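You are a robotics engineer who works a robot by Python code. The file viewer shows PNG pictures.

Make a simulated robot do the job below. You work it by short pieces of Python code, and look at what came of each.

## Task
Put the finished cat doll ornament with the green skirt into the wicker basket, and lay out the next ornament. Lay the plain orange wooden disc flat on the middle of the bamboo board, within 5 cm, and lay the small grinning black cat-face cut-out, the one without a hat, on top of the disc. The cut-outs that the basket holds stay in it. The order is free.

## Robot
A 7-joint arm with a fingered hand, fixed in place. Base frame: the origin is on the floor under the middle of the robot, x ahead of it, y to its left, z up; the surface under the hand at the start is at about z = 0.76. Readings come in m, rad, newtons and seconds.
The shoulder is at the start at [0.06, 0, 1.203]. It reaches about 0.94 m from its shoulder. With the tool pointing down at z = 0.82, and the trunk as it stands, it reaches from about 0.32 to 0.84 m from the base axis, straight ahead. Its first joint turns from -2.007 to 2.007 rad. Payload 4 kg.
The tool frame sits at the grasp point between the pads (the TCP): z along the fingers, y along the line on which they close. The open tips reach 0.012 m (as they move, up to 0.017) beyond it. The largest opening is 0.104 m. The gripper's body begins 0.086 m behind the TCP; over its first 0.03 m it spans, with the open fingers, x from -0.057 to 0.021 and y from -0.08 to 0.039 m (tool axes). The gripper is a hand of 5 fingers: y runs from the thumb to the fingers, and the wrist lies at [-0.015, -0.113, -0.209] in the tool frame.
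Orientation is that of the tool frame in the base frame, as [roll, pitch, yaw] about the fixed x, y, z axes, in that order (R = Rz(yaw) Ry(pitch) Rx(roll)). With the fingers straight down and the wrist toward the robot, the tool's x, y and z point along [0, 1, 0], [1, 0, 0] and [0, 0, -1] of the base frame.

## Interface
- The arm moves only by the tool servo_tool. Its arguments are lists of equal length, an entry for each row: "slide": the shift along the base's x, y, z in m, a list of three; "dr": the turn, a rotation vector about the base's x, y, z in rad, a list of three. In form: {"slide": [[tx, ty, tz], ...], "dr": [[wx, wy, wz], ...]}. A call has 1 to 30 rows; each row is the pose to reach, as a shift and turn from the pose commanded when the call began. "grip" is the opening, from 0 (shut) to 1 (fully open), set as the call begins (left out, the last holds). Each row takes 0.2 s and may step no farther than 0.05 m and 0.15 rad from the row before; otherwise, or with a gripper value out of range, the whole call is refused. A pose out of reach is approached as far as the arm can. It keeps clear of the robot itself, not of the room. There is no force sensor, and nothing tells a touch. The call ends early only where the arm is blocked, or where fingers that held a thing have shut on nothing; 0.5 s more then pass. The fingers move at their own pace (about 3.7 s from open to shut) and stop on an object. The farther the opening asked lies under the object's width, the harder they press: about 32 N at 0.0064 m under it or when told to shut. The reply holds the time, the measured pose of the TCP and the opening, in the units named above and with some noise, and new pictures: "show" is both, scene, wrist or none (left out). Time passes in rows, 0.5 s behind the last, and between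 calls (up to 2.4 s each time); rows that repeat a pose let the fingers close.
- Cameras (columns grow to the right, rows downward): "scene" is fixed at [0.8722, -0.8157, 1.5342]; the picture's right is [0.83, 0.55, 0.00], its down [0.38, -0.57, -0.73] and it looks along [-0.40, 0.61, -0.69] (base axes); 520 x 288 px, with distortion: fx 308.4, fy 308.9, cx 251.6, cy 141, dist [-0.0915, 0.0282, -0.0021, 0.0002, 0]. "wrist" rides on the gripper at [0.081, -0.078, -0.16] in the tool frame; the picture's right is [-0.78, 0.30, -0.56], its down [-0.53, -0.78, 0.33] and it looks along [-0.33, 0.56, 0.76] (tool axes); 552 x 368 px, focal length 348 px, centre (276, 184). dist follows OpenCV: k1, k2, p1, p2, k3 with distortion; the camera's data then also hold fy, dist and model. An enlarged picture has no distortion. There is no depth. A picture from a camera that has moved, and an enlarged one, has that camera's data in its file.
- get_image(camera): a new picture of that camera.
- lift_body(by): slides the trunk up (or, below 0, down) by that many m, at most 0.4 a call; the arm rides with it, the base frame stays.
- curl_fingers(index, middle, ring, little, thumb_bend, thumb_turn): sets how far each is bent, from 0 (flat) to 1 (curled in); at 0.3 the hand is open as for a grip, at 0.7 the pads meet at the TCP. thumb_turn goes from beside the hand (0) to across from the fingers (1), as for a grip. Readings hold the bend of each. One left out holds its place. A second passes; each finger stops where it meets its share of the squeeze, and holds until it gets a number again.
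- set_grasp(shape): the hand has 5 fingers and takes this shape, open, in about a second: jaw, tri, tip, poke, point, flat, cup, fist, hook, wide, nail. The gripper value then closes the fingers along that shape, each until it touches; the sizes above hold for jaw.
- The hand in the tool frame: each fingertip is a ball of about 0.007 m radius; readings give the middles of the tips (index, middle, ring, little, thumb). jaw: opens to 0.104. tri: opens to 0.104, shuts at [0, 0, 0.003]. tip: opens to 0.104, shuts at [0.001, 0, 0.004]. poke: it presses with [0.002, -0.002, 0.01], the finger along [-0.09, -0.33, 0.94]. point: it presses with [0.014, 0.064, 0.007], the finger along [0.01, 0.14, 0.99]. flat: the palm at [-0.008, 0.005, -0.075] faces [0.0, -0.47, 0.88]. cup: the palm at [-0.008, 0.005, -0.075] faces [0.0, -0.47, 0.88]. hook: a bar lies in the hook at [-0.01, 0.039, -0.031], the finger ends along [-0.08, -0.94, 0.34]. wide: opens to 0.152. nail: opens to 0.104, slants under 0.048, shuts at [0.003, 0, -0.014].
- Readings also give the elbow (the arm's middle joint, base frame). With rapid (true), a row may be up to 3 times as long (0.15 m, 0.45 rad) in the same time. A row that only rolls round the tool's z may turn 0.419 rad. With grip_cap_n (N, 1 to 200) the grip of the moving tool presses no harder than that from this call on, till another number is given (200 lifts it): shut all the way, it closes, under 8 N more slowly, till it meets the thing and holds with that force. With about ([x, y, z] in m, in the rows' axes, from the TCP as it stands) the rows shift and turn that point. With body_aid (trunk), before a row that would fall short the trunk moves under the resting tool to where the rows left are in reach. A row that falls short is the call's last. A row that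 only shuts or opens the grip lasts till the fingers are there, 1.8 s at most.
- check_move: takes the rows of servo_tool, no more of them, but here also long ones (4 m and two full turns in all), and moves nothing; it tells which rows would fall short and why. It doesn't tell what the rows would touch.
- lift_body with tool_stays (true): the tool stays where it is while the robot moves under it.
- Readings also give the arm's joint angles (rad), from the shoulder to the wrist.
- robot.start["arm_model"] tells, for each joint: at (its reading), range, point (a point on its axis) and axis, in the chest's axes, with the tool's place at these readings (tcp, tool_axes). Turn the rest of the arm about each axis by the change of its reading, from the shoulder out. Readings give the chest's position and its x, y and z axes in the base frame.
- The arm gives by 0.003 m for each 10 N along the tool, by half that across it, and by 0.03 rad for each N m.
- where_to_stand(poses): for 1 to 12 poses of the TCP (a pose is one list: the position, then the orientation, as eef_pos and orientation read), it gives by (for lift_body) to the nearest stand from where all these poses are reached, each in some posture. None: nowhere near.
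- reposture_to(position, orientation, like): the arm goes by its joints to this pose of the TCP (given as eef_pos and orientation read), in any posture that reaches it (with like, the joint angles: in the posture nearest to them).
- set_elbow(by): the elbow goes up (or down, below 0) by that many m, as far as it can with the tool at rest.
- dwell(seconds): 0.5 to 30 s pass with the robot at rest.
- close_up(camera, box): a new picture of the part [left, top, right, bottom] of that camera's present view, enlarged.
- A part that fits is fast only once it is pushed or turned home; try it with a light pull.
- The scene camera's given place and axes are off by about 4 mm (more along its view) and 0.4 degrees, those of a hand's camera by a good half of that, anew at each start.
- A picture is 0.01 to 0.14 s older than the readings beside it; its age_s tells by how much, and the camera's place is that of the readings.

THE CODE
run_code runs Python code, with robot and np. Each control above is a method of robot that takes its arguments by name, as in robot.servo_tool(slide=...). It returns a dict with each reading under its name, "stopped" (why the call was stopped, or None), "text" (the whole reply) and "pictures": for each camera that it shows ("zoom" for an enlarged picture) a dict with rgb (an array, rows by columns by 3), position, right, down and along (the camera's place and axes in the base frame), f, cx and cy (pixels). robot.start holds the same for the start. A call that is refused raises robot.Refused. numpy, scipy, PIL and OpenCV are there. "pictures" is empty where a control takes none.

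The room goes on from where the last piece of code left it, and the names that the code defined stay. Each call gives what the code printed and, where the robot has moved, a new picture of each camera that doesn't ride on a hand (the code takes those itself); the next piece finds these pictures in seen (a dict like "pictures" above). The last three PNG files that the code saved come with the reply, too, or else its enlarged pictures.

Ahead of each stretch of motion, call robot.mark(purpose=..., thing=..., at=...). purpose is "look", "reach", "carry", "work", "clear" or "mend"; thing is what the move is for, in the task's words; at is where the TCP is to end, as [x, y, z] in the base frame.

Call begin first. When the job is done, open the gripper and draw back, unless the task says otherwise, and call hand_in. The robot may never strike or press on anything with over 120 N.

Request:
begin()

```text
The code runs in /workdir/runs/start0.
clock: 0.0
eef_pos: [0.5034, 0.0056, 1.1188]
orientation: [-3.141, 0.001, 1.571]
finger_gap: 0.1037
shape: jaw
bend: [0.3, 0.3, 0.3, 0.3, 0.3, 0.97]
fingertips: [[0.0059, 0.0581, 0.0027], [-0.0112, 0.0592, 0.0042], [-0.0282, 0.0588, 0.0002], [-0.0434, 0.057, -0.019], [-0.0006, -0.0588, 0.0024]]
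joint angles: [0.532, 0.185, 0.545, 2.089, -0.316, 0.257, 0.253]
elbow: [0.1145, -0.0349, 1.5481]
trunk travel left (down, up): [-0.783, 0.207]
chest position: [0.0019, 0.0008, 1.2042]
chest axes: [[1.0, -0.0002, -0.001], [0.0002, 1.0, -0.0005], [0.001, 0.0005, 1.0]]
at 0 s; pictures: scene
```

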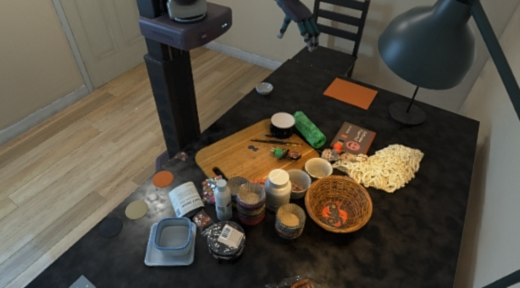

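```python
from PIL import Image
import cv2, json
print(robot.start.keys())
print(robot.start['arm_model'])
def save(p,name,s=1):
    im=Image.fromarray(p['rgb'])
    if s!=1: im=im.resize((int(im.width*s),int(im.height*s)),Image.LANCZOS)
    im.save(name)
r=robot.get_image(camera='scene'); S0=r['pictures']['scene']; save(S0,'s.png',3)
print({k:v for k,v in S0.items() if k!='rgb'})
r=robot.get_image(camera='wrist'); W0=r['pictures']['wrist']; save(W0,'w.png',2)
print({k:v for k,v in W0.items() if k!='rgb'})
r=robot.close_up(camera='scene',box=[190,100,350,200]); Z=r['pictures']['zoom']; save(Z,'z.png')
print({k:v for k,v in Z.items() if k!='rgb'},Z['rgb'].shape)
```

```text
dict_keys(['stopped', 'text', 'clock', 'eef_pos', 'orientation', 'finger_gap', 'shape', 'bend', 'fingertips', 'joint angles', 'elbow', 'trunk travel left (down, up)', 'chest position', 'chest axes', 'pictures', 'arm_model'])
{'at': [0.53198, 0.18483, 0.54419, 2.08951, -0.3159, 0.25744, 0.25237], 'range': [[-1.95477, 1.95477], [-0.31416, 2.70526], [-2.56563, 2.56563], [0.03491, 2.6529], [-2.86234, 2.86234], [-2.00713, 2.00713], [-3.00197, 3.00197]], 'point': [[0.0589, -0.0006, -0.0998], [0.0588, -0.0006, 0.0002], [0.0754, -0.0105, 0.1034], [0.114, -0.0334, 0.3442], [0.2013, -0.0263, 0.2744], [0.3868, -0.0112, 0.1261], [0.429, -0.0112, 0.0703]], 'axis': [[0.001, 0.0005, -1.0], [0.5073, 0.8618, 0.0009], [0.1575, -0.0938, 0.9831], [-0.0047, 0.9954, 0.0957], [0.7795, 0.0636, -0.6232], [-0.1991, 0.9684, -0.1502], [0.6027, 0.0001, -0.798]], 'slides': [False, False, False, False, False, False, False], 'tcp': [0.5005, 0.0039, -0.083], 'tool_axes': [[0.0003, 1.0, 0.0003], [1.0, -0.0003, 0.0011], [0.0011, 0.0003, -1.0]]}
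{'position': array([ 0.8722, -0.8157,  1.5342]), 'right': array([0.834 , 0.5518, 0.    ]), 'down': array([ 0.3793, -0.5733, -0.7263]), 'along': array([-0.4008,  0.6057, -0.6874]), 'f': 308.4, 'cx': 251.6, 'cy': 141.0, 'fy': 308.9, 'dist': array([-0.0915,  0.0282, -0.0021,  0.0002,  0.    ]), 'model': 'radial', 'age_s': 0.08}
{'position': array([0.4237, 0.087 , 1.2782]), 'right': array([ 0.2978, -0.7759,  0.5562]), 'down': array([-0.7775, -0.5352, -0.3303]), 'along': array([ 0.5539, -0.3341, -0.7626]), 'f': 347.5, 'cx': 276.0, 'cy': 184.0, 'age_s': 0.044}
{'position': array([ 0.8722, -0.8157,  1.5342]), 'right': array([0.834 , 0.5518, 0.    ]), 'down': array([ 0.3793, -0.5733, -0.7263]), 'along': array([-0.4008,  0.6057, -0.6874]), 'f': 881.6, 'cx': 206.1, 'cy': 117.8, 'age_s': 0.08} (289, 520, 3)
at 0 s; pictures: s.png, w.png, z.png
```

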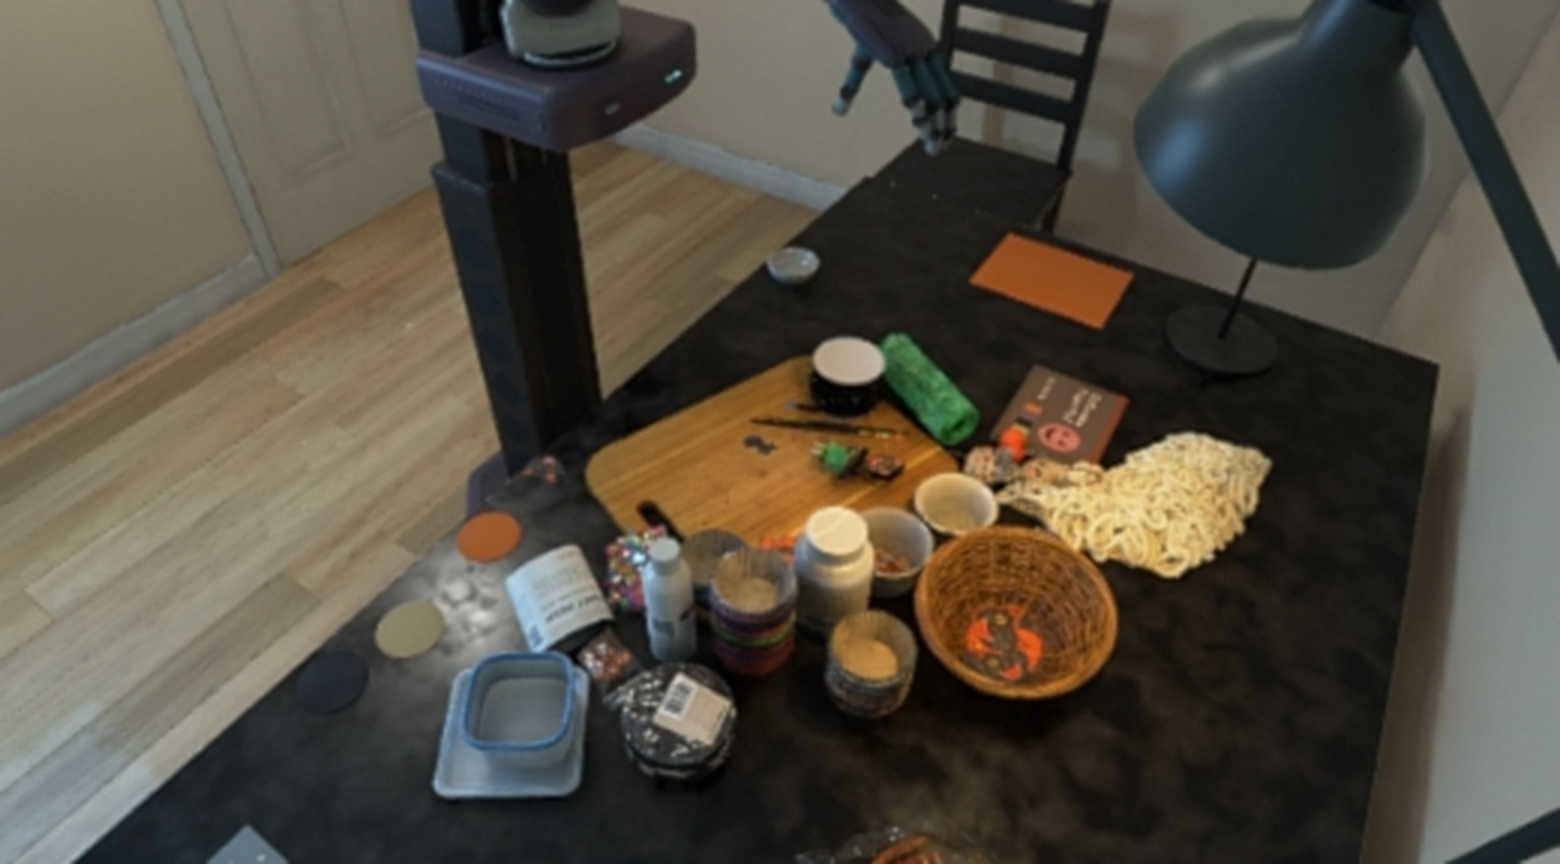

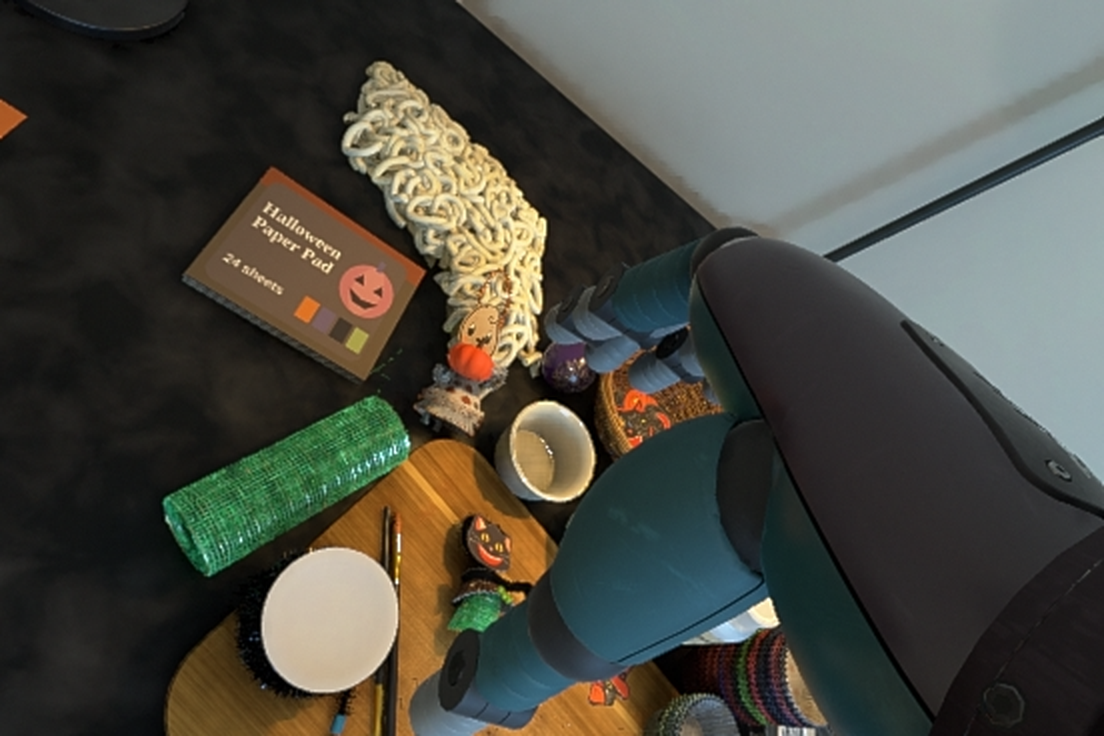

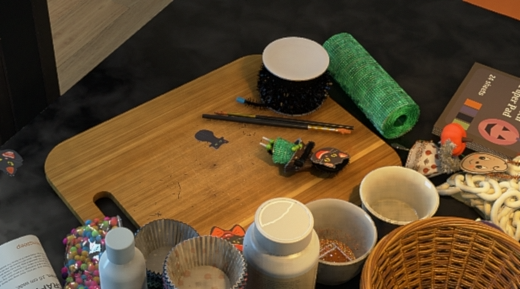

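```python
def zoom(cam,box,name=None,s=2):
    r=robot.close_up(camera=cam,box=box); p=r['pictures']['zoom']
    if name: save(p,name,s)
    return p
Zd=zoom('scene',[260,135,320,170],'a.png')
Zc=zoom('scene',[155,140,210,172],'b.png')
Zo=zoom('scene',[140,160,195,195],'c.png')
for p in (Zd,Zc,Zo): print({k:v for k,v in p.items() if k in('f','cx','cy')},p['rgb'].shape)
```

```text
{'f': 2534.7, 'cx': -57.4, 'cy': 49.3} (289, 520, 3)
{'f': 2752.4, 'cx': 881.7, 'cy': 8.7} (289, 520, 3)
{'f': 2490.2, 'cx': 947.0, 'cy': -154.3} (289, 520, 3)
at 0 s; pictures: a.png, b.png, c.png
```

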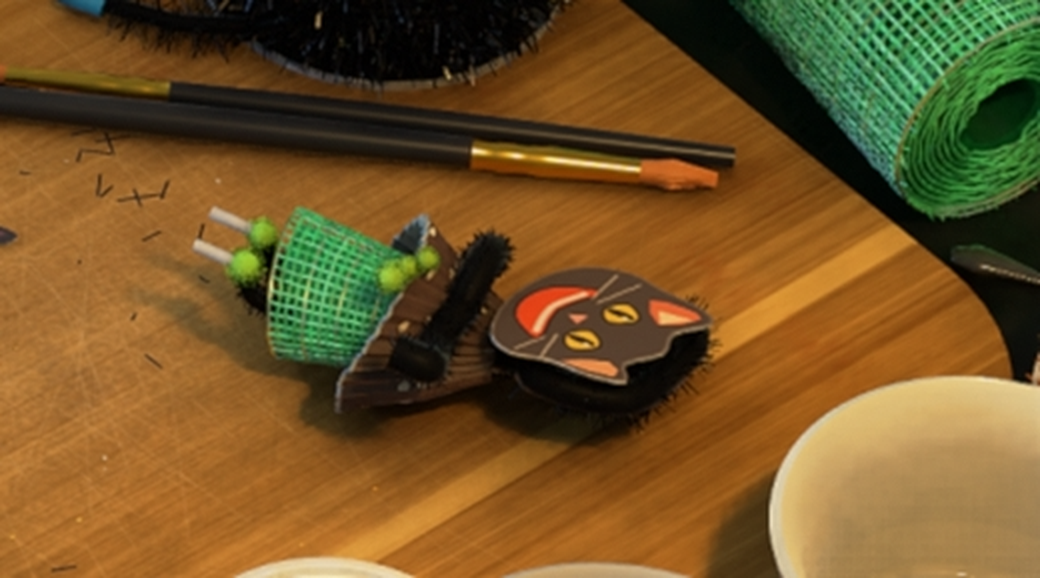

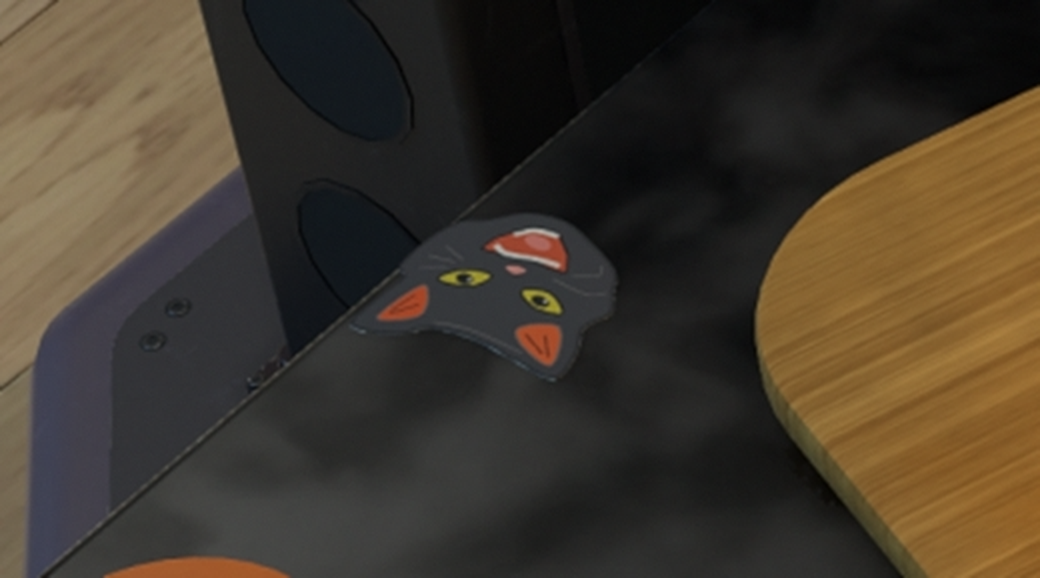

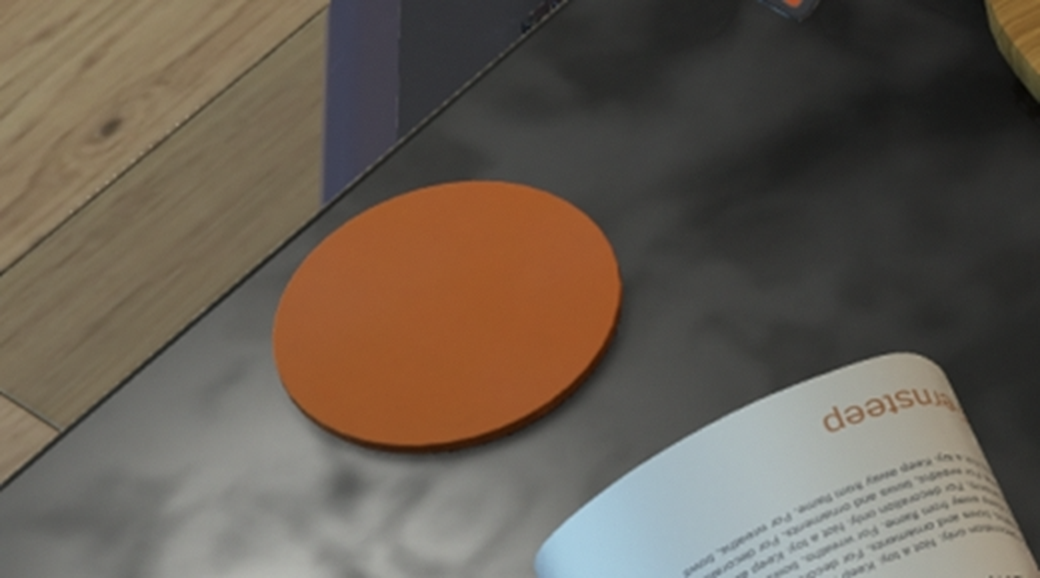

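```python
Z1=zoom('scene',[235,135,275,160],'a.png')
Z2=zoom('scene',[240,168,280,193],'b.png')
Zb=zoom('scene',[295,170,385,240],'c.png')
```

```text
at 0 s; pictures: a.png, b.png, c.png
```

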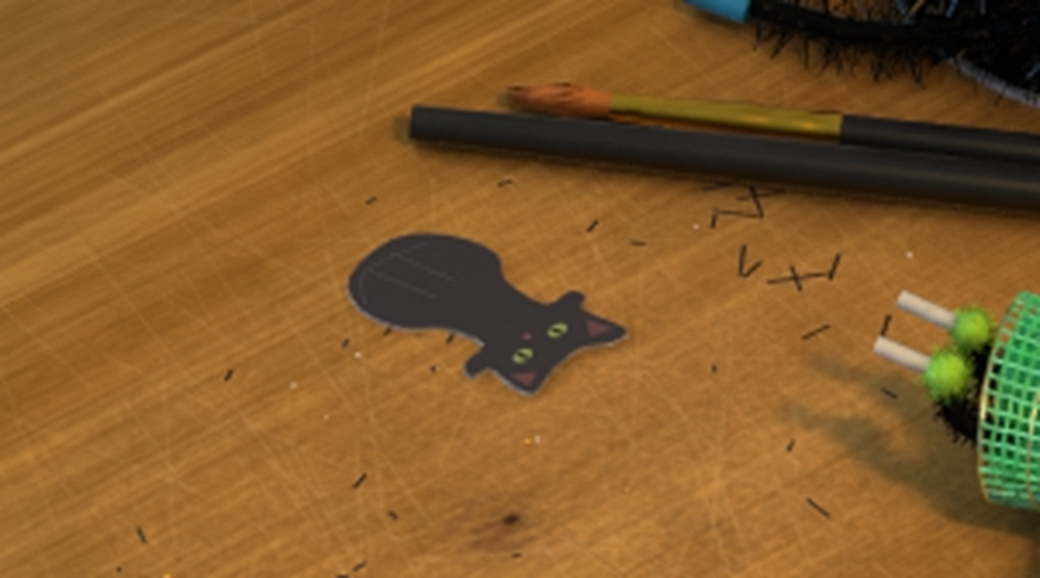

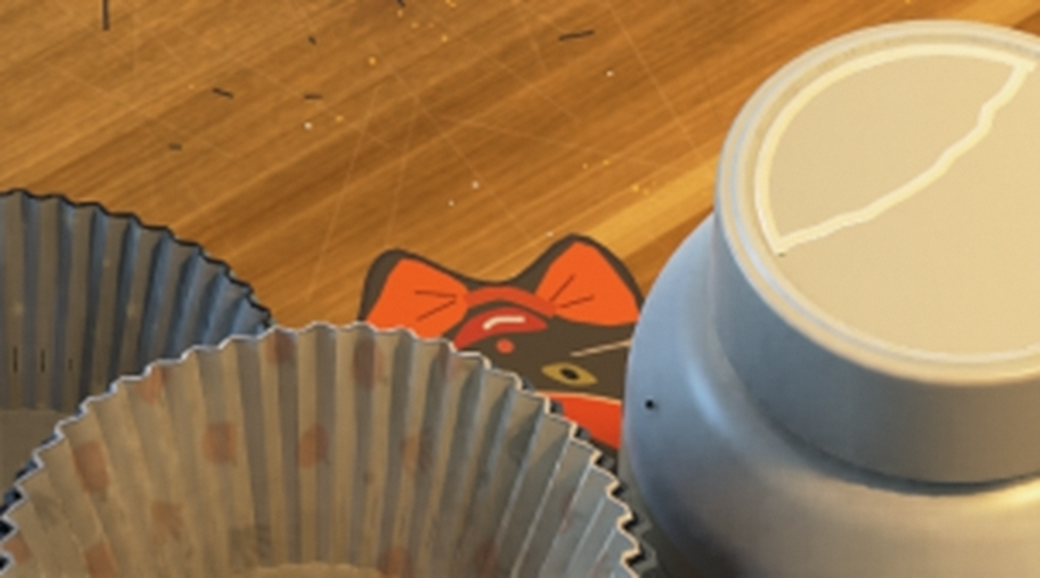

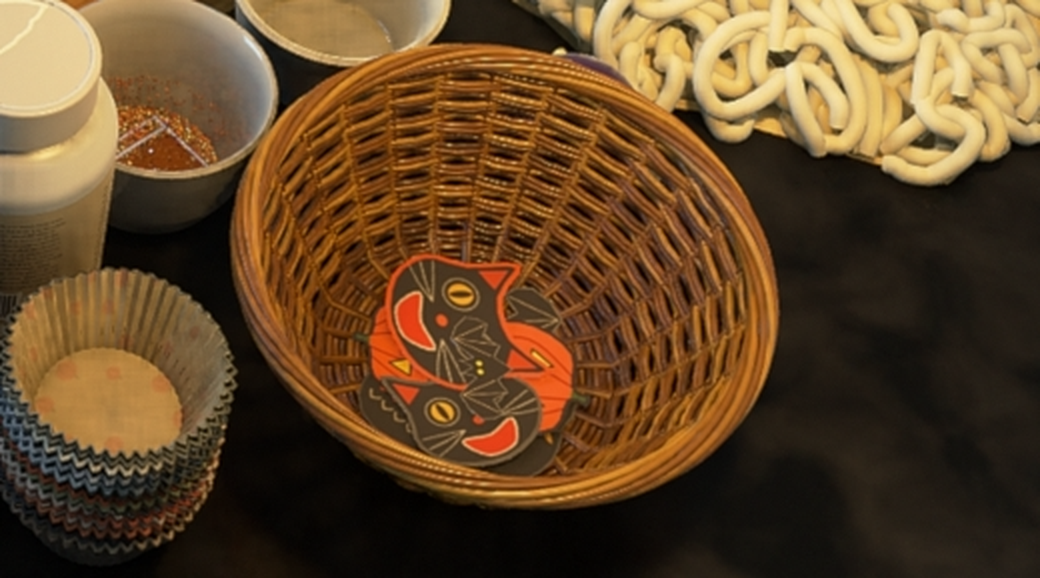

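```python
Wd=zoom('wrist',[200,245,300,330],'a.png')
W2=zoom('wrist',[270,310,350,368],'b.png')
Z3=zoom('scene',[60,140,260,288],'c.png')
```

```text
at 0 s; pictures: a.png, b.png, c.png
```

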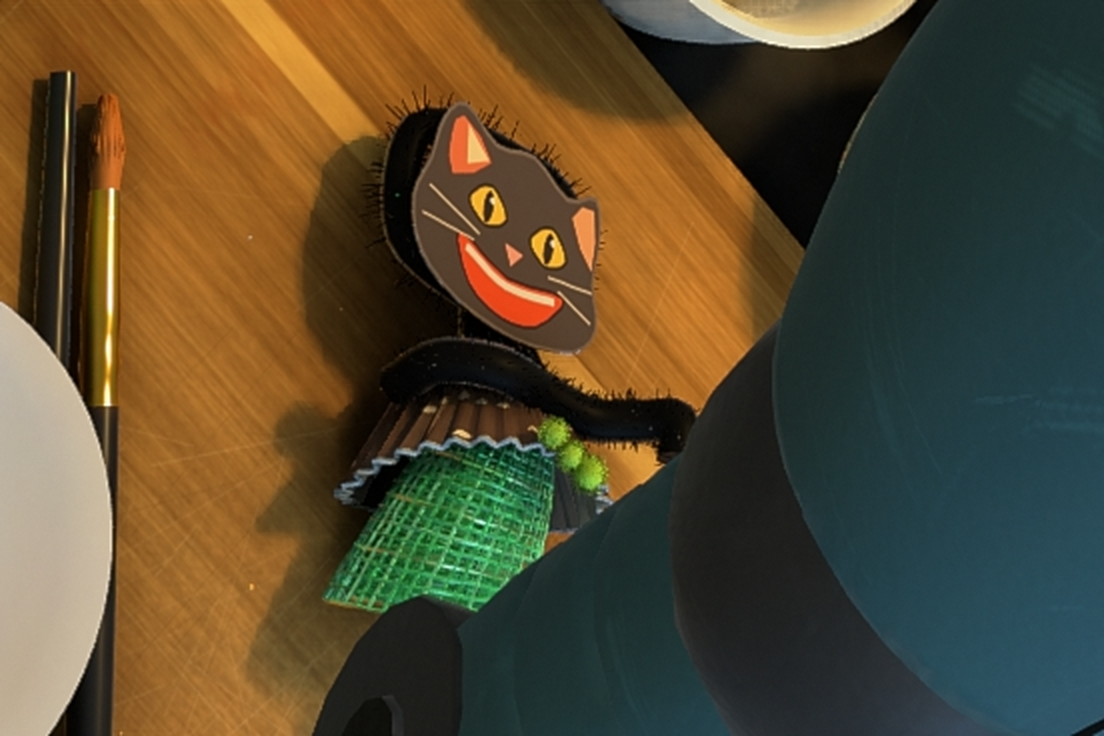

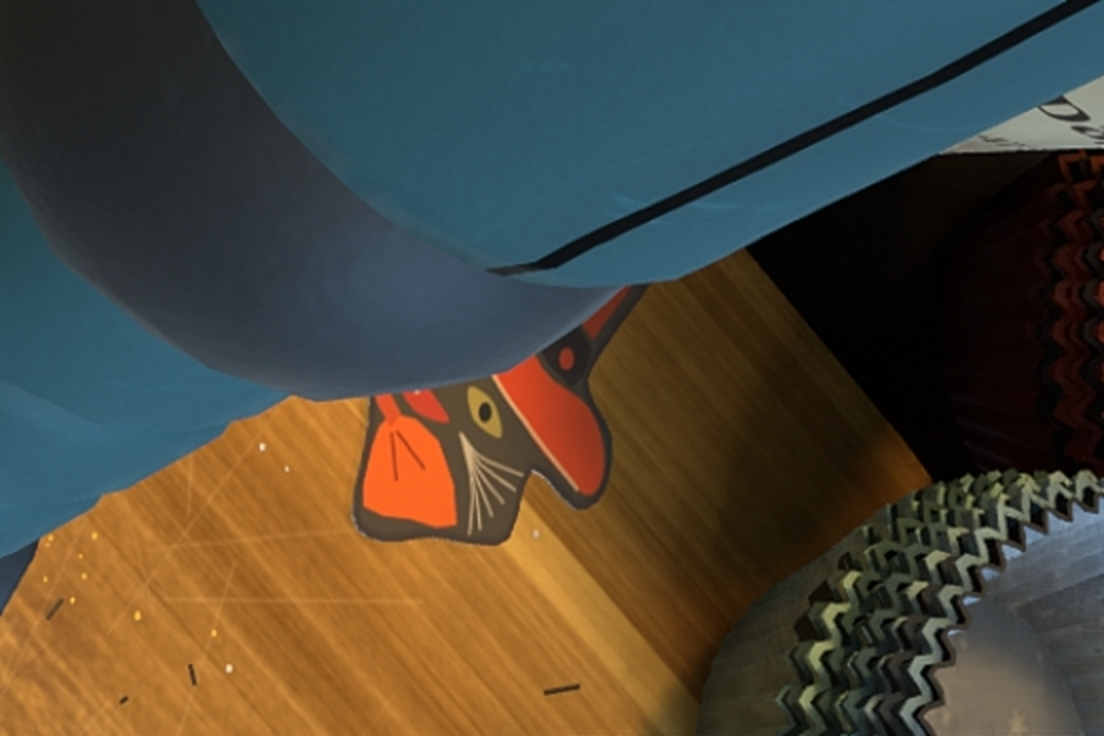

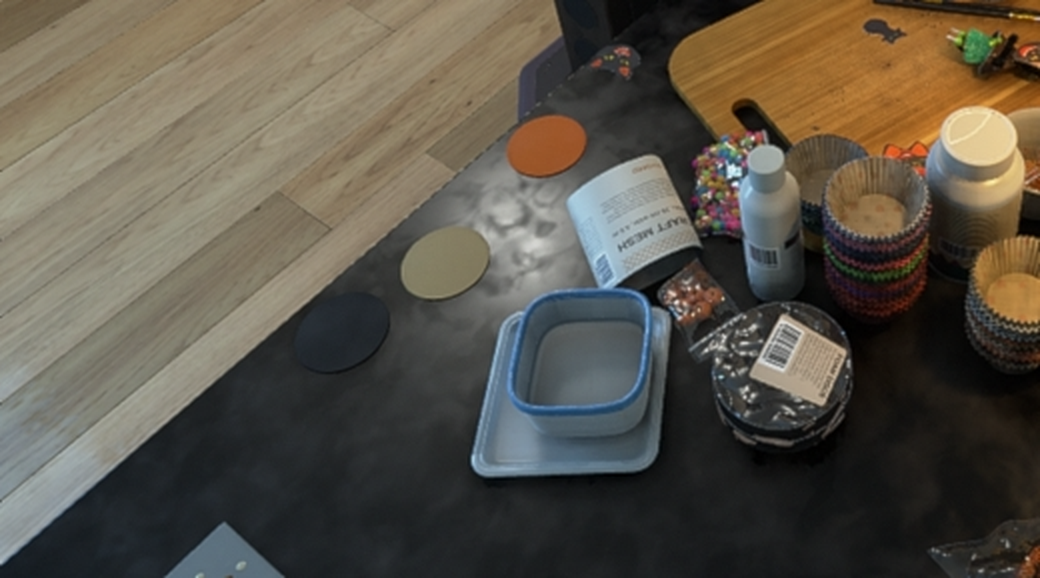

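```python
from scipy.spatial.transform import Rotation as Rot
np.set_printoptions(precision=4,suppress=True)
def ray(p,u,v,s=1):
    u=(u+0.5)/s-0.5 if False else u/s; v=v/s
    if 'dist' in p and p['dist'] is not None:
        K=np.array([[p['f'],0,p['cx']],[0,p.get('fy',p['f']),p['cy']],[0,0,1]])
        x,y=cv2.undistortPoints(np.array([[[u,v]]],float),K,np.array(p['dist']))[0,0]
    else:
        x=(u-p['cx'])/p['f']; y=(v-p['cy'])/p['f']
    d=np.array(p['along'])+x*np.array(p['right'])+y*np.array(p['down'])
    return np.array(p['position']),d/np.linalg.norm(d)
def onz(p,u,v,z,s=2):
    o,d=ray(p,u,v,s); return o+d*(z-o[2])/d[2]
def tri(*obs):
    A=np.zeros((3,3));b=np.zeros(3);rs=[]
    for (p,u,v,s) in obs:
        o,d=ray(p,u,v,s); M=np.eye(3)-np.outer(d,d); A+=M;b+=M@o; rs.append((o,M))
    X=np.linalg.solve(A,b)
    return X,[round(float(np.linalg.norm(M@(X-o))),4) for o,M in rs]
def proj(p,X,s=2):
    d=np.array(X)-p['position']; z=d@p['along']; x=d@p['right']/z; y=d@p['down']/z
    if 'dist' in p and p['dist'] is not None:
        k1,k2,p1,p2,k3=p['dist']; r2=x*x+y*y; g=1+k1*r2+k2*r2*r2
        x,y=x*g+2*p1*x*y+p2*(r2+2*x*x), y*g+p1*(r2+2*y*y)+2*p2*x*y
    return np.array([(p['cx']+p['f']*x)*s,(p['cy']+p.get('fy',p['f'])*y)*s])
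print('nose',tri((Zd,577,318,2),(Wd,514,255,2)))
print('eyeL',tri((Zd,620,315,2),(Wd,488,205,2)))
print('eyeR',tri((Zd,582,341,2),(Wd,548,248,2)))
print('earL',tri((Zd,712,322,2),(Wd,461,102,2)))
print('earR',tri((Zd,625,382,2),(Wd,598,198,2)))
print('pom1',tri((Zd,428,259,2),(Wd,553,433,2)))
print('pom3',tri((Zd,392,277,2),(Wd,590,472,2)))
print('brush end',tri((Zd,735,156,2),(Wd,63,72,2)))
print('brush tip',tri((Zd,718,180,2),(Wd,108,95,2)))
print('ferrule',tri((Zd,472,155,2),(Wd,103,405,2)))
print('hat cat eye',tri((Z2,568,374,2),(W2,485,411,2)))
print('disc',[onz(Zo,u,v,0.763) for u,v in [(273,335),(622,285),(480,181),(415,446)]])
print('face',[onz(Zc,u,v,0.761) for u,v in [(350,328),(555,380),(617,280),(520,213),(420,245),(515,270)]])
print('edge',[onz(Zc,u,v,0.76) for u,v in [(45,575),(400,270),(715,5)]],[onz(Zo,u,v,0.76) for u,v in [(0,488),(565,0)]])
```

```text
nose (array([ 0.5963, -0.135 ,  0.7913]), [0.0044, 0.0044])
eyeL (array([ 0.6026, -0.1275,  0.7894]), [0.0046, 0.0046])
eyeR (array([ 0.6003, -0.1406,  0.7917]), [0.0044, 0.0044])
earL (array([ 0.6181, -0.1162,  0.7867]), [0.0045, 0.0045])
earR (array([ 0.6131, -0.1464,  0.7922]), [0.0045, 0.0045])
pom1 (array([ 0.5678, -0.1483,  0.8034]), [0.0042, 0.0042])
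pom3 (array([ 0.5646, -0.1574,  0.804 ]), [0.0044, 0.0044])
brush end (array([ 0.5935, -0.0513,  0.7686]), [0.0047, 0.0047])
brush tip (array([ 0.5938, -0.0604,  0.7688]), [0.0046, 0.0046])
ferrule (array([ 0.546 , -0.0831,  0.7686]), [0.0048, 0.0048])
hat cat eye (array([ 0.5589, -0.289 ,  0.768 ]), [0.0038, 0.0038])
disc [array([ 0.257 , -0.4682,  0.763 ]), array([ 0.3056, -0.4207,  0.763 ]), array([ 0.2621, -0.4166,  0.763 ]), array([ 0.3007, -0.4724,  0.763 ])]
face [array([ 0.2421, -0.3575,  0.761 ]), array([ 0.2845, -0.3458,  0.761 ]), array([ 0.2764, -0.3194,  0.761 ]), array([ 0.2481, -0.3163,  0.761 ]), array([ 0.2378, -0.3336,  0.761 ]), array([ 0.258 , -0.3284,  0.761 ])]
edge [array([ 0.2386, -0.4338,  0.76  ]), array([ 0.2385, -0.3401,  0.76  ]), array([ 0.2394, -0.2491,  0.76  ])] [array([ 0.2389, -0.5227,  0.76  ]), array([ 0.2381, -0.3686,  0.76  ])]
at 0 s; pictures: none, as the robot has not moved
```

```python
Zh=zoom('scene',[255,0,345,55],'a.png')
ZB=zoom('scene',[188,108,328,198],'b.png',3)
Wh=zoom('wrist',[260,120,380,210],'c.png')
def Rm(o): return Rot.from_euler('xyz',o).as_matrix()
st=robot.start
R0=Rm(st['orientation']); P0=np.array(st['eef_pos'])
for t in st['fingertips']:
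    X=P0+R0@np.array(t); print(X,proj(Zh,X),proj(Wh,X))
```

```text
[0.5615 0.0115 1.1161] [690.8947 466.1382] [311.1526 357.0946]
[ 0.5626 -0.0056  1.1146] [669.0203 494.1871] [463.3386 469.7283]
[ 0.5622 -0.0226  1.1186] [644.7224 503.6129] [645.5943 567.9084]
[ 0.5604 -0.0378  1.1378] [625.1744 459.1452] [944.6218 610.0831]
[0.4446 0.005  1.1164] [334.7251 377.6598] [-159.8943 1942.5711]
at 0 s; pictures: a.png, b.png, c.png
```

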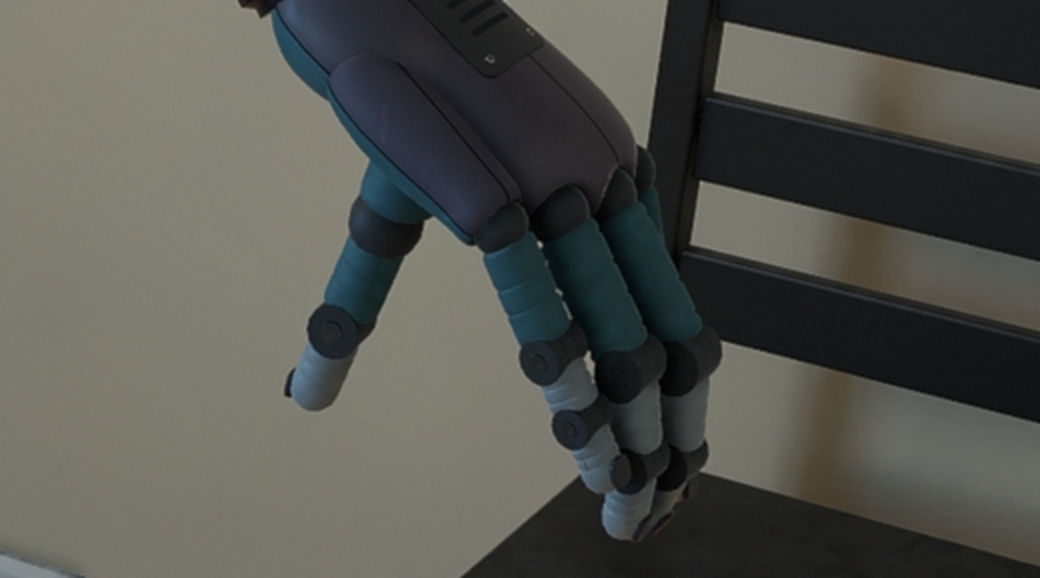

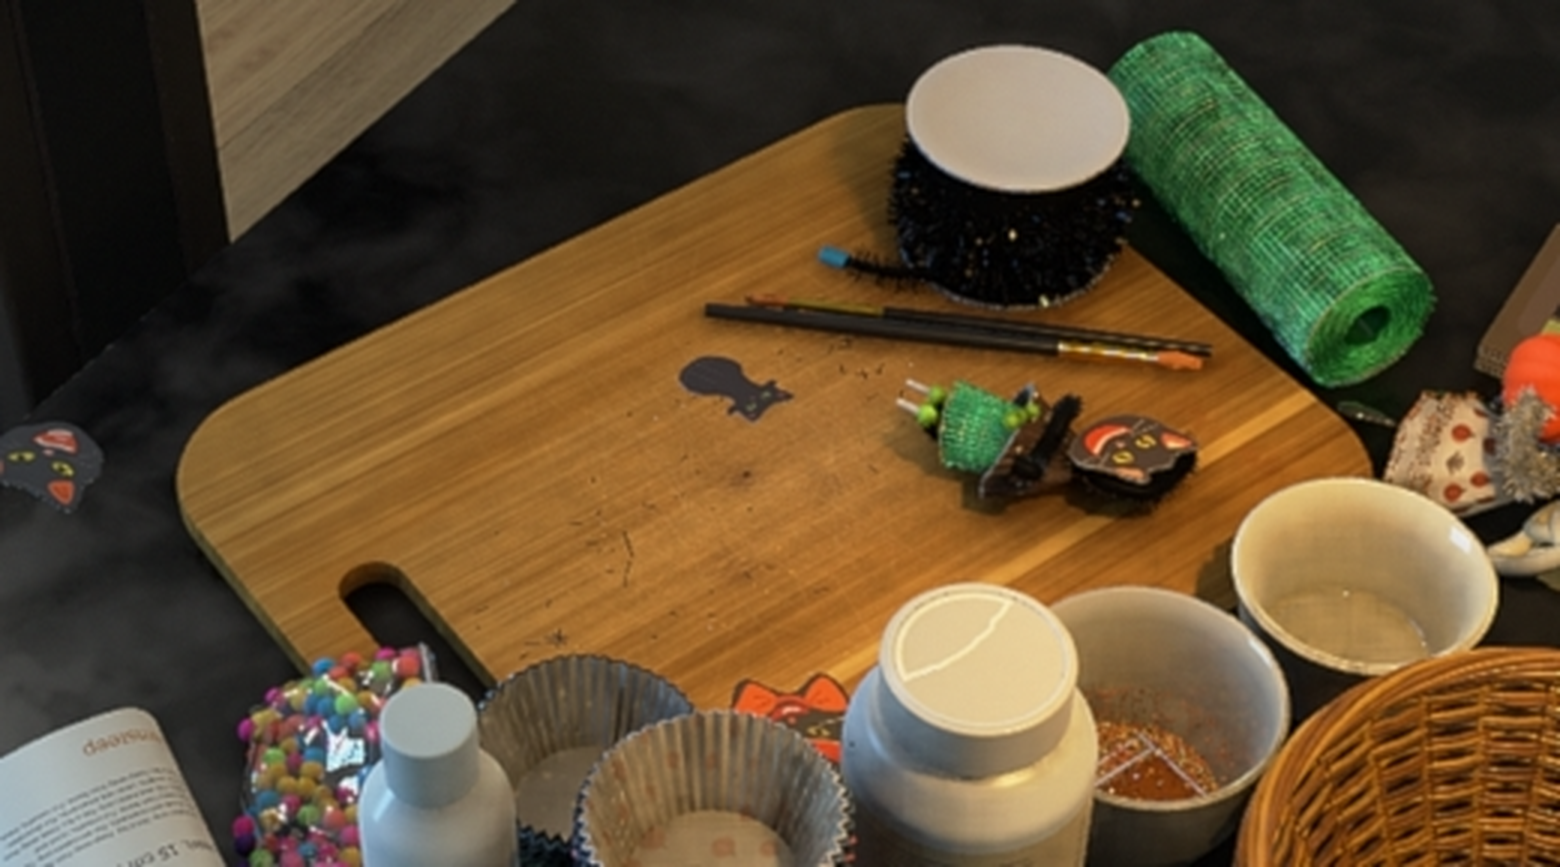

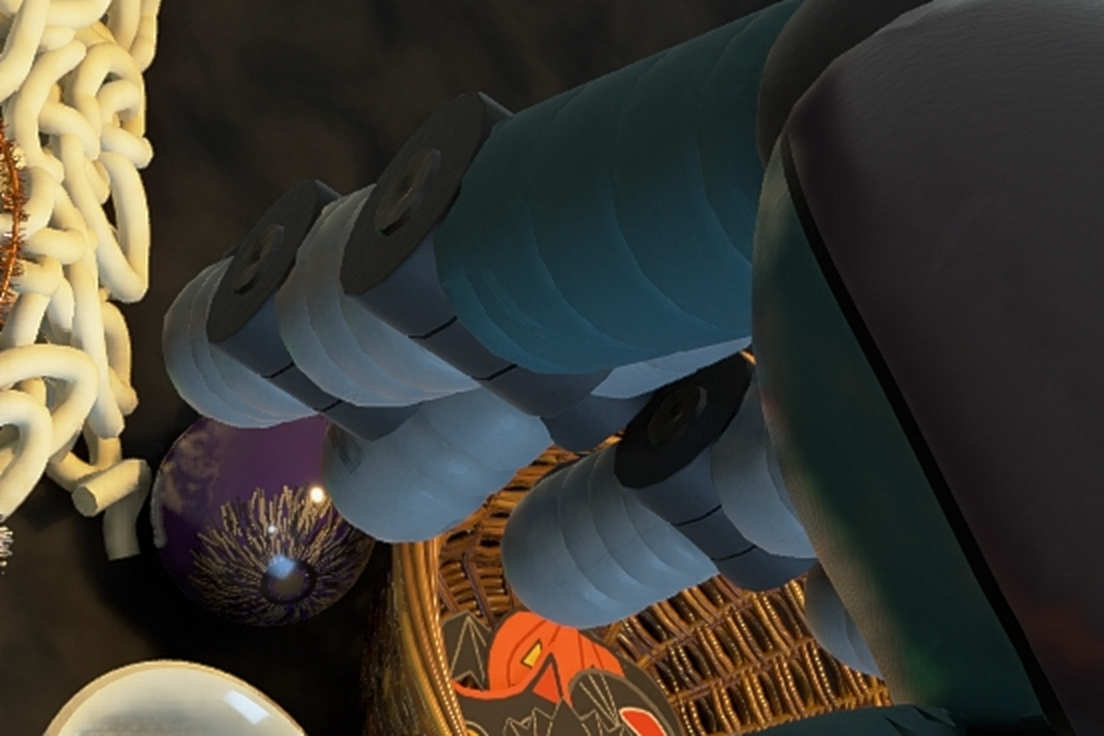

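```python
from scipy.optimize import least_squares
for p in (W0,Wd,W2,Wh): p['cam']='wrist'
for p in (S0,Z,Zd,Zc,Zo,Z1,Z2,Zb,Z3,Zh,ZB): p['cam']='scene'
def zoom(cam,box,name=None,s=2):
    r=robot.close_up(camera=cam,box=[float(b) for b in box]); p=r['pictures']['zoom']; p['cam']=cam
    if name: save(p,name,s)
    return p
CAL=np.zeros(12)
def cor(p,c=None):
    c=CAL if c is None else c
    k=c[:6] if p['cam']=='scene' else c[6:12]
    A=np.c_[p['right'],p['down'],p['along']]
    q=dict(p); q['position']=np.array(p['position'])+A@k[:3]
    B=A@Rot.from_rotvec(k[3:]).as_matrix()
    q['right'],q['down'],q['along']=B.T
    return q
tips0=[P0+R0@np.array(t) for t in st['fingertips']]
KN=[(Zh,314,389,2,tips0[4],.001),(Zh,624,518,2,tips0[2],.001),(Zh,602,473,2,tips0[3],.0015),
    (Wh,242,345,2,tips0[0],.001),(Wh,398,468,2,tips0[1],.001),(Wh,575,555,2,tips0[2],.001)]
PT={'nose':[(Zd,577,318,2),(Wd,514,255,2)],'eyeL':[(Zd,620,315,2),(Wd,488,205,2)],'eyeR':[(Zd,582,341,2),(Wd,548,248,2)],
'pom1':[(Zd,428,259,2),(Wd,553,433,2)],'pom3':[(Zd,392,277,2),(Wd,590,472,2)],'bend':[(Zd,735,156,2),(Wd,63,72,2)],'ferr':[(Zd,472,155,2),(Wd,103,405,2)]}
def fit():
    global CAL,XS
    names=list(PT); X0=np.concatenate([tri(*[(cor(p),u,v,s) for p,u,v,s in PT[n]])[0] for n in names])
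    sig=np.array([.003,.003,.005,.005,.005,.005,.002,.002,.003,.003,.003,.003])
    def res(x):
        c=x[:12]; out=list(c/sig)
        def e(p,u,v,s,X,sg):
            q=cor(p,c); d=(X-q['position'])@q['along']
            return list((proj(q,X,s)-[u,v])/s/p['f']*d/sg)
        for p,u,v,s,X,sg in KN: out+=e(p,u,v,s,X,sg)
        for i,n in enumerate(names):
            for p,u,v,s in PT[n]: out+=e(p,u,v,s,x[12+3*i:15+3*i],.0007)
        return np.array(out)
    so=least_squares(res,np.r_[CAL,X0],loss='soft_l1',f_scale=2,x_scale=.001); CAL=so.x[:12]
    XS={n:so.x[12+3*i:15+3*i] for i,n in enumerate(names)}
    print('cal',CAL,'rms',np.sqrt(np.mean(so.fun[12:]**2)),'max',np.abs(so.fun).max())
    for n in names: print(n,XS[n],tri(*[(cor(p),u,v,s) for p,u,v,s in PT[n]])[1])
fit()
print('board',[onz(cor(ZB),u,v,0.772,3) for u,v in [(230,400),(830,118),(1140,255),(1340,420),(190,525),(305,665),(745,473),(680,378),(710,357),(793,395),(752,420),(728,410)]])
print('board far edge',[onz(cor(Wd),u,v,0.772) for u,v in [(605,10),(805,248)]],[onz(cor(W2),u,v,0.772) for u,v in [(745,250),(935,480)]])
for z in (0.83,0.85): print('basket',[onz(cor(Zb),u,v,z) for u,v in [(232,230),(778,300),(470,44),(545,508)]])
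# lamp
o,d=ray(cor(Wh),265,515,2); C=o+d*(0.785-o[2])/d[2]; rad=112/2/Wh['f']*np.linalg.norm(C-o); print('ball',C,rad)
o,d=ray(cor(Wh),317,493,2); t=(C-o)@d; h=o+d*(t-np.sqrt(rad**2-np.sum((o+d*t-C)**2))); n=(h-C)/rad; rr=d-2*(d@n)*n
o2,d2=ray(cor(S0),425,50,1)
A=np.c_[rr,-d2]; tt=np.linalg.lstsq(A,o2-h,rcond=None)[0]; print('lamp',h+rr*tt[0],o2+d2*tt[1],tt)
Wb=zoom('wrist',[285,170,375,240],'a.png'); Zl=zoom('scene',[330,0,520,130],'b.png')
Zb2=zoom('scene',[312,195,356,232],'c.png')
```

```text
cal [ 0.0011 -0.0011 -0.0008  0.002   0.0058 -0.0015  0.0049  0.0006 -0.001
 -0.0009  0.0016 -0.0005] rms 0.19759645349009092 max 2.428108416994767
nose [ 0.5993 -0.1361  0.7986] [0.0, 0.0]
eyeL [ 0.6056 -0.1287  0.7967] [0.0001, 0.0001]
eyeR [ 0.6033 -0.1417  0.7991] [0.0, 0.0]
pom1 [ 0.5709 -0.1492  0.8108] [0.0002, 0.0002]
pom3 [ 0.5677 -0.1582  0.8113] [0.0, 0.0]
bend [ 0.5967 -0.0529  0.776 ] [0.0001, 0.0001]
ferr [ 0.5495 -0.0844  0.7764] [0.0002, 0.0002]
board [array([ 0.3075, -0.272 ,  0.772 ]), array([ 0.405 , -0.0125,  0.772 ]), array([ 0.5483, -0.0168,  0.772 ]), array([ 0.6505, -0.0565,  0.772 ]), array([ 0.3361, -0.3274,  0.772 ]), array([ 0.4099, -0.3547,  0.772 ]), array([ 0.4844, -0.1987,  0.772 ]), array([ 0.4381, -0.1714,  0.772 ]), array([ 0.4412, -0.1559,  0.772 ]), array([ 0.4776, -0.1558,  0.772 ]), array([ 0.4721, -0.175 ,  0.772 ]), array([ 0.462 , -0.1755,  0.772 ])]
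board far edge [array([ 0.6616, -0.148 ,  0.772 ]), array([ 0.6394, -0.2079,  0.772 ])] [array([ 0.5914, -0.3324,  0.772 ]), array([ 0.5755, -0.3743,  0.772 ])]
basket [array([ 0.7195, -0.301 ,  0.83  ]), array([ 0.8883, -0.2241,  0.83  ]), array([ 0.7565, -0.1746,  0.83  ]), array([ 0.8504, -0.3434,  0.83  ])]
basket [array([ 0.7239, -0.3156,  0.85  ]), array([ 0.8879, -0.2408,  0.85  ]), array([ 0.7598, -0.1927,  0.85  ]), array([ 0.851 , -0.3568,  0.85  ])]
ball [ 0.7988 -0.1521  0.785 ] 0.026212004453562164
lamp [ 0.895  -0.278   1.3016] [ 0.8601 -0.2755  1.3095] [0.5175 0.585 ]
at 0 s; pictures: a.png, b.png, c.png
```

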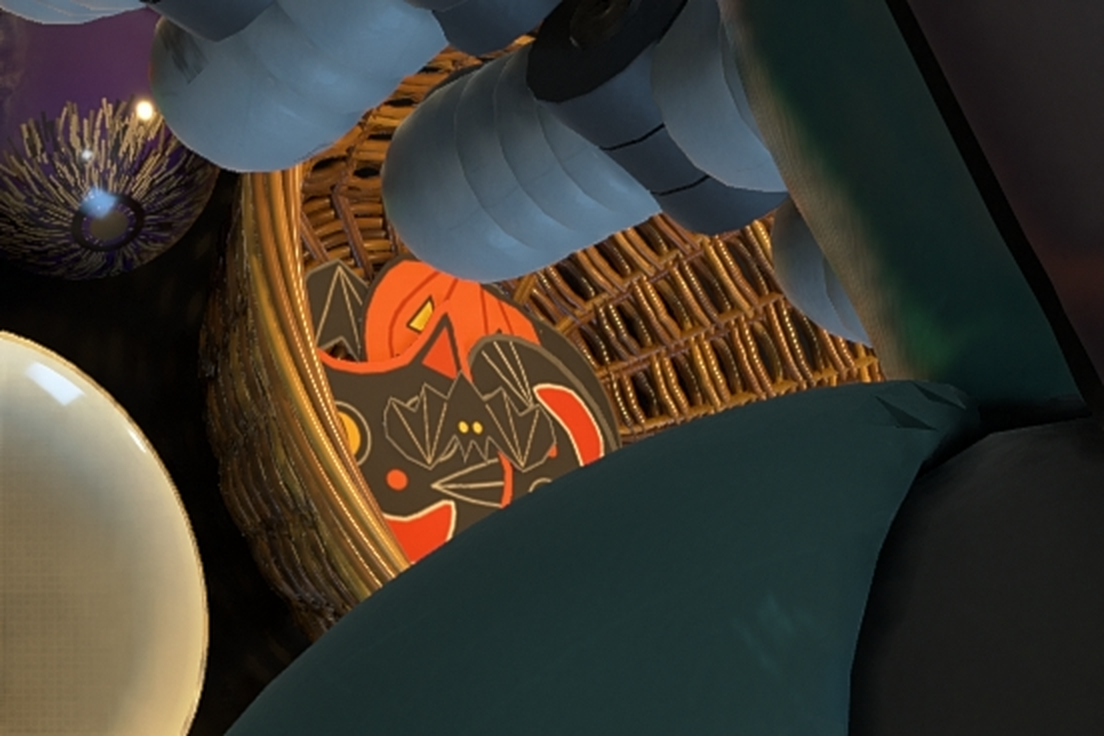

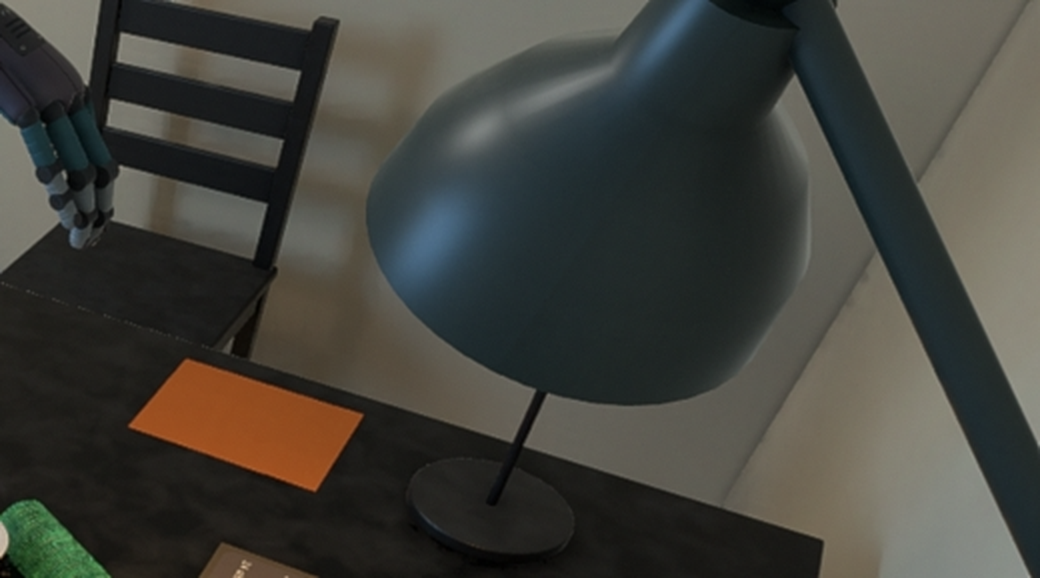

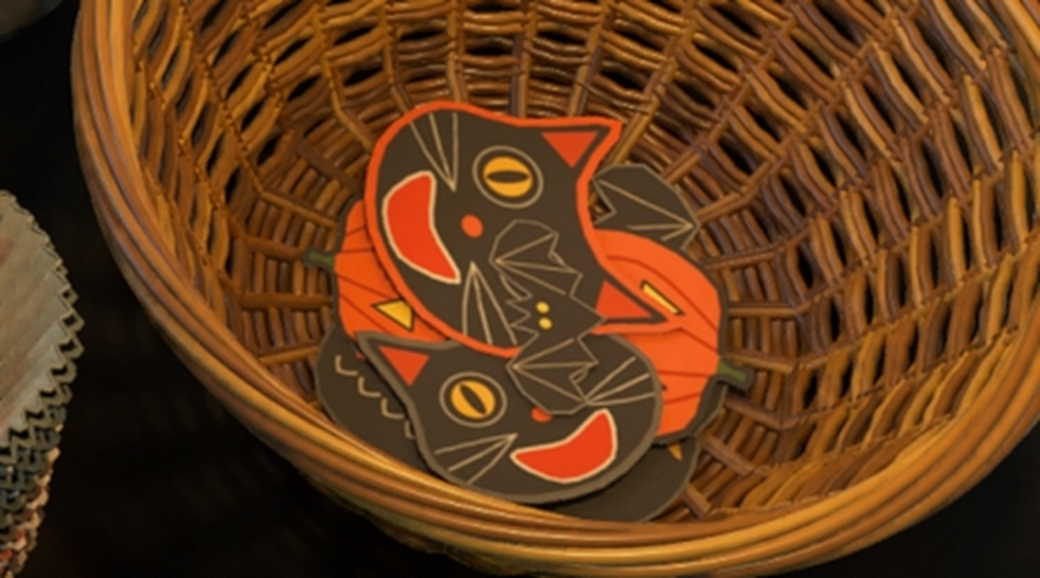

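```python
PT['bat']=[(Zb2,544,315,2),(Wb,470,428,2)]; PT['bnose']=[(Zb2,471,226,2),(Wb,397,480,2)]
fit()
for n,(u,v) in dict(hemc=(280,282),feet=(203,228),pom=(253,250),capec=(382,312),neck=(495,345),headc=(605,350),arm1=(495,245),arm2=(420,360)).items():
    print(n,[onz(cor(Zd),u,v,z) for z in (0.785,0.795,0.805)])
for n,(u,v) in dict(hemL=(325,600),waistL=(410,465),waistR=(555,480),capeL=(335,495),capeR=(612,500),arm1=(390,380),arm2=(680,420)).items():
    print('W',n,[onz(cor(Wd),u,v,z) for z in (0.785,0.795,0.805)])
print(tri((cor(Zd),495,245,2),(cor(Wd),392,380,2)),tri((cor(Zd),430,360,2),(cor(Wd),680,420,2)))
# rim height: wrist rim points vs scene rim circle
for z in (0.82,0.83,0.84,0.85,0.86):
    P=np.array([onz(cor(Zb),u,v,z)[:2] for u,v in [(243,230),(766,300),(470,56),(545,490),(320,110),(680,140),(700,425),(330,400)]])
    so=np.linalg.lstsq(np.c_[2*P,np.ones(len(P))],(P**2).sum(1),rcond=None)[0]; c=so[:2]; r=np.sqrt(so[2]+c@c)
    print(z,c,r,[np.linalg.norm(onz(cor(Wb),u,v,z)[:2]-c) for u,v in [(272,190),(290,370),(380,570)]])
```

```text
cal [ 0.0009 -0.001  -0.0005  0.0022  0.0059 -0.0011  0.0048  0.0006 -0.0014
 -0.0007  0.0016 -0.0008] rms 0.1838034724686511 max 2.416297855109236
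nose [ 0.5992 -0.1361  0.7987] [0.0, 0.0]
eyeL [ 0.6055 -0.1287  0.7968] [0.0001, 0.0001]
eyeR [ 0.6032 -0.1417  0.7991] [0.0, 0.0]
pom1 [ 0.5708 -0.1492  0.8108] [0.0001, 0.0001]
pom3 [ 0.5676 -0.1582  0.8114] [0.0, 0.0]
bend [ 0.5966 -0.0529  0.7761] [0.0001, 0.0001]
ferr [ 0.5494 -0.0844  0.7765] [0.0002, 0.0002]
bat [ 0.8077 -0.2617  0.7689] [0.0001, 0.0001]
bnose [ 0.7882 -0.2495  0.7677] [0.0, 0.0]
hemc [array([ 0.5377, -0.1484,  0.785 ]), array([ 0.5422, -0.1573,  0.795 ]), array([ 0.5466, -0.1662,  0.805 ])]
feet [array([ 0.5162, -0.1435,  0.785 ]), array([ 0.521 , -0.1525,  0.795 ]), array([ 0.5257, -0.1614,  0.805 ])]
pom [array([ 0.5283, -0.1434,  0.785 ]), array([ 0.5329, -0.1523,  0.795 ]), array([ 0.5375, -0.1613,  0.805 ])]
capec [array([ 0.5597, -0.1443,  0.785 ]), array([ 0.5638, -0.1532,  0.795 ]), array([ 0.568 , -0.1622,  0.805 ])]
neck [array([ 0.5836, -0.1397,  0.785 ]), array([ 0.5875, -0.1487,  0.795 ]), array([ 0.5914, -0.1577,  0.805 ])]
headc [array([ 0.6031, -0.1285,  0.785 ]), array([ 0.6067, -0.1376,  0.795 ]), array([ 0.6103, -0.1468,  0.805 ])]
arm1 [array([ 0.5698, -0.114 ,  0.785 ]), array([ 0.5739, -0.1234,  0.795 ]), array([ 0.5779, -0.1327,  0.805 ])]
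arm2 [array([ 0.5729, -0.152 ,  0.785 ]), array([ 0.5769, -0.1608,  0.795 ]), array([ 0.5809, -0.1697,  0.805 ])]
W hemL [array([ 0.5353, -0.1319,  0.785 ]), array([ 0.5331, -0.1276,  0.795 ]), array([ 0.5308, -0.1232,  0.805 ])]
W waistL [array([ 0.5619, -0.1378,  0.785 ]), array([ 0.5591, -0.1333,  0.795 ]), array([ 0.5563, -0.1289,  0.805 ])]
W waistR [array([ 0.5714, -0.1656,  0.785 ]), array([ 0.5684, -0.1606,  0.795 ]), array([ 0.5654, -0.1556,  0.805 ])]
W capeL [array([ 0.5515, -0.1265,  0.785 ]), array([ 0.5489, -0.1223,  0.795 ]), array([ 0.5464, -0.1181,  0.805 ])]
W capeR [array([ 0.573, -0.178,  0.785]), array([ 0.57  , -0.1727,  0.795 ]), array([ 0.567 , -0.1674,  0.805 ])]
W arm1 [array([ 0.5733, -0.1283,  0.785 ]), array([ 0.5703, -0.124 ,  0.795 ]), array([ 0.5673, -0.1198,  0.805 ])]
W arm2 [array([ 0.592 , -0.1861,  0.785 ]), array([ 0.5886, -0.1807,  0.795 ]), array([ 0.5852, -0.1753,  0.805 ])]
(array([ 0.5722, -0.1239,  0.7945]), [0.0017, 0.0017]) (array([ 0.584 , -0.1727,  0.8095]), [0.0003, 0.0003])
0.82 [ 0.8015 -0.2511] 0.08956790469596751 [np.float64(0.07800625742469992), np.float64(0.0764099862575299), np.float64(0.07589964760585943)]
0.83 [ 0.8025 -0.259 ] 0.08831569633165758 [np.float64(0.09307291768066783), np.float64(0.09241244617014117), np.float64(0.08970871600708119)]
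0.84 [ 0.8035 -0.2669] 0.0870634879673554 [np.float64(0.10844356146760364), np.float64(0.10842613949003894), np.float64(0.10424767815252381)]
0.85 [ 0.8045 -0.2748] 0.08581127960304384 [np.float64(0.12400520251975378), np.float64(0.12444672977852098), np.float64(0.11924986593012421)]
0.86 [ 0.8055 -0.2826] 0.08455907123872514 [np.float64(0.13969402524859137), np.float64(0.14047185729075445), np.float64(0.13456043289214326)]
at 0 s; pictures: none, as the robot has not moved
```

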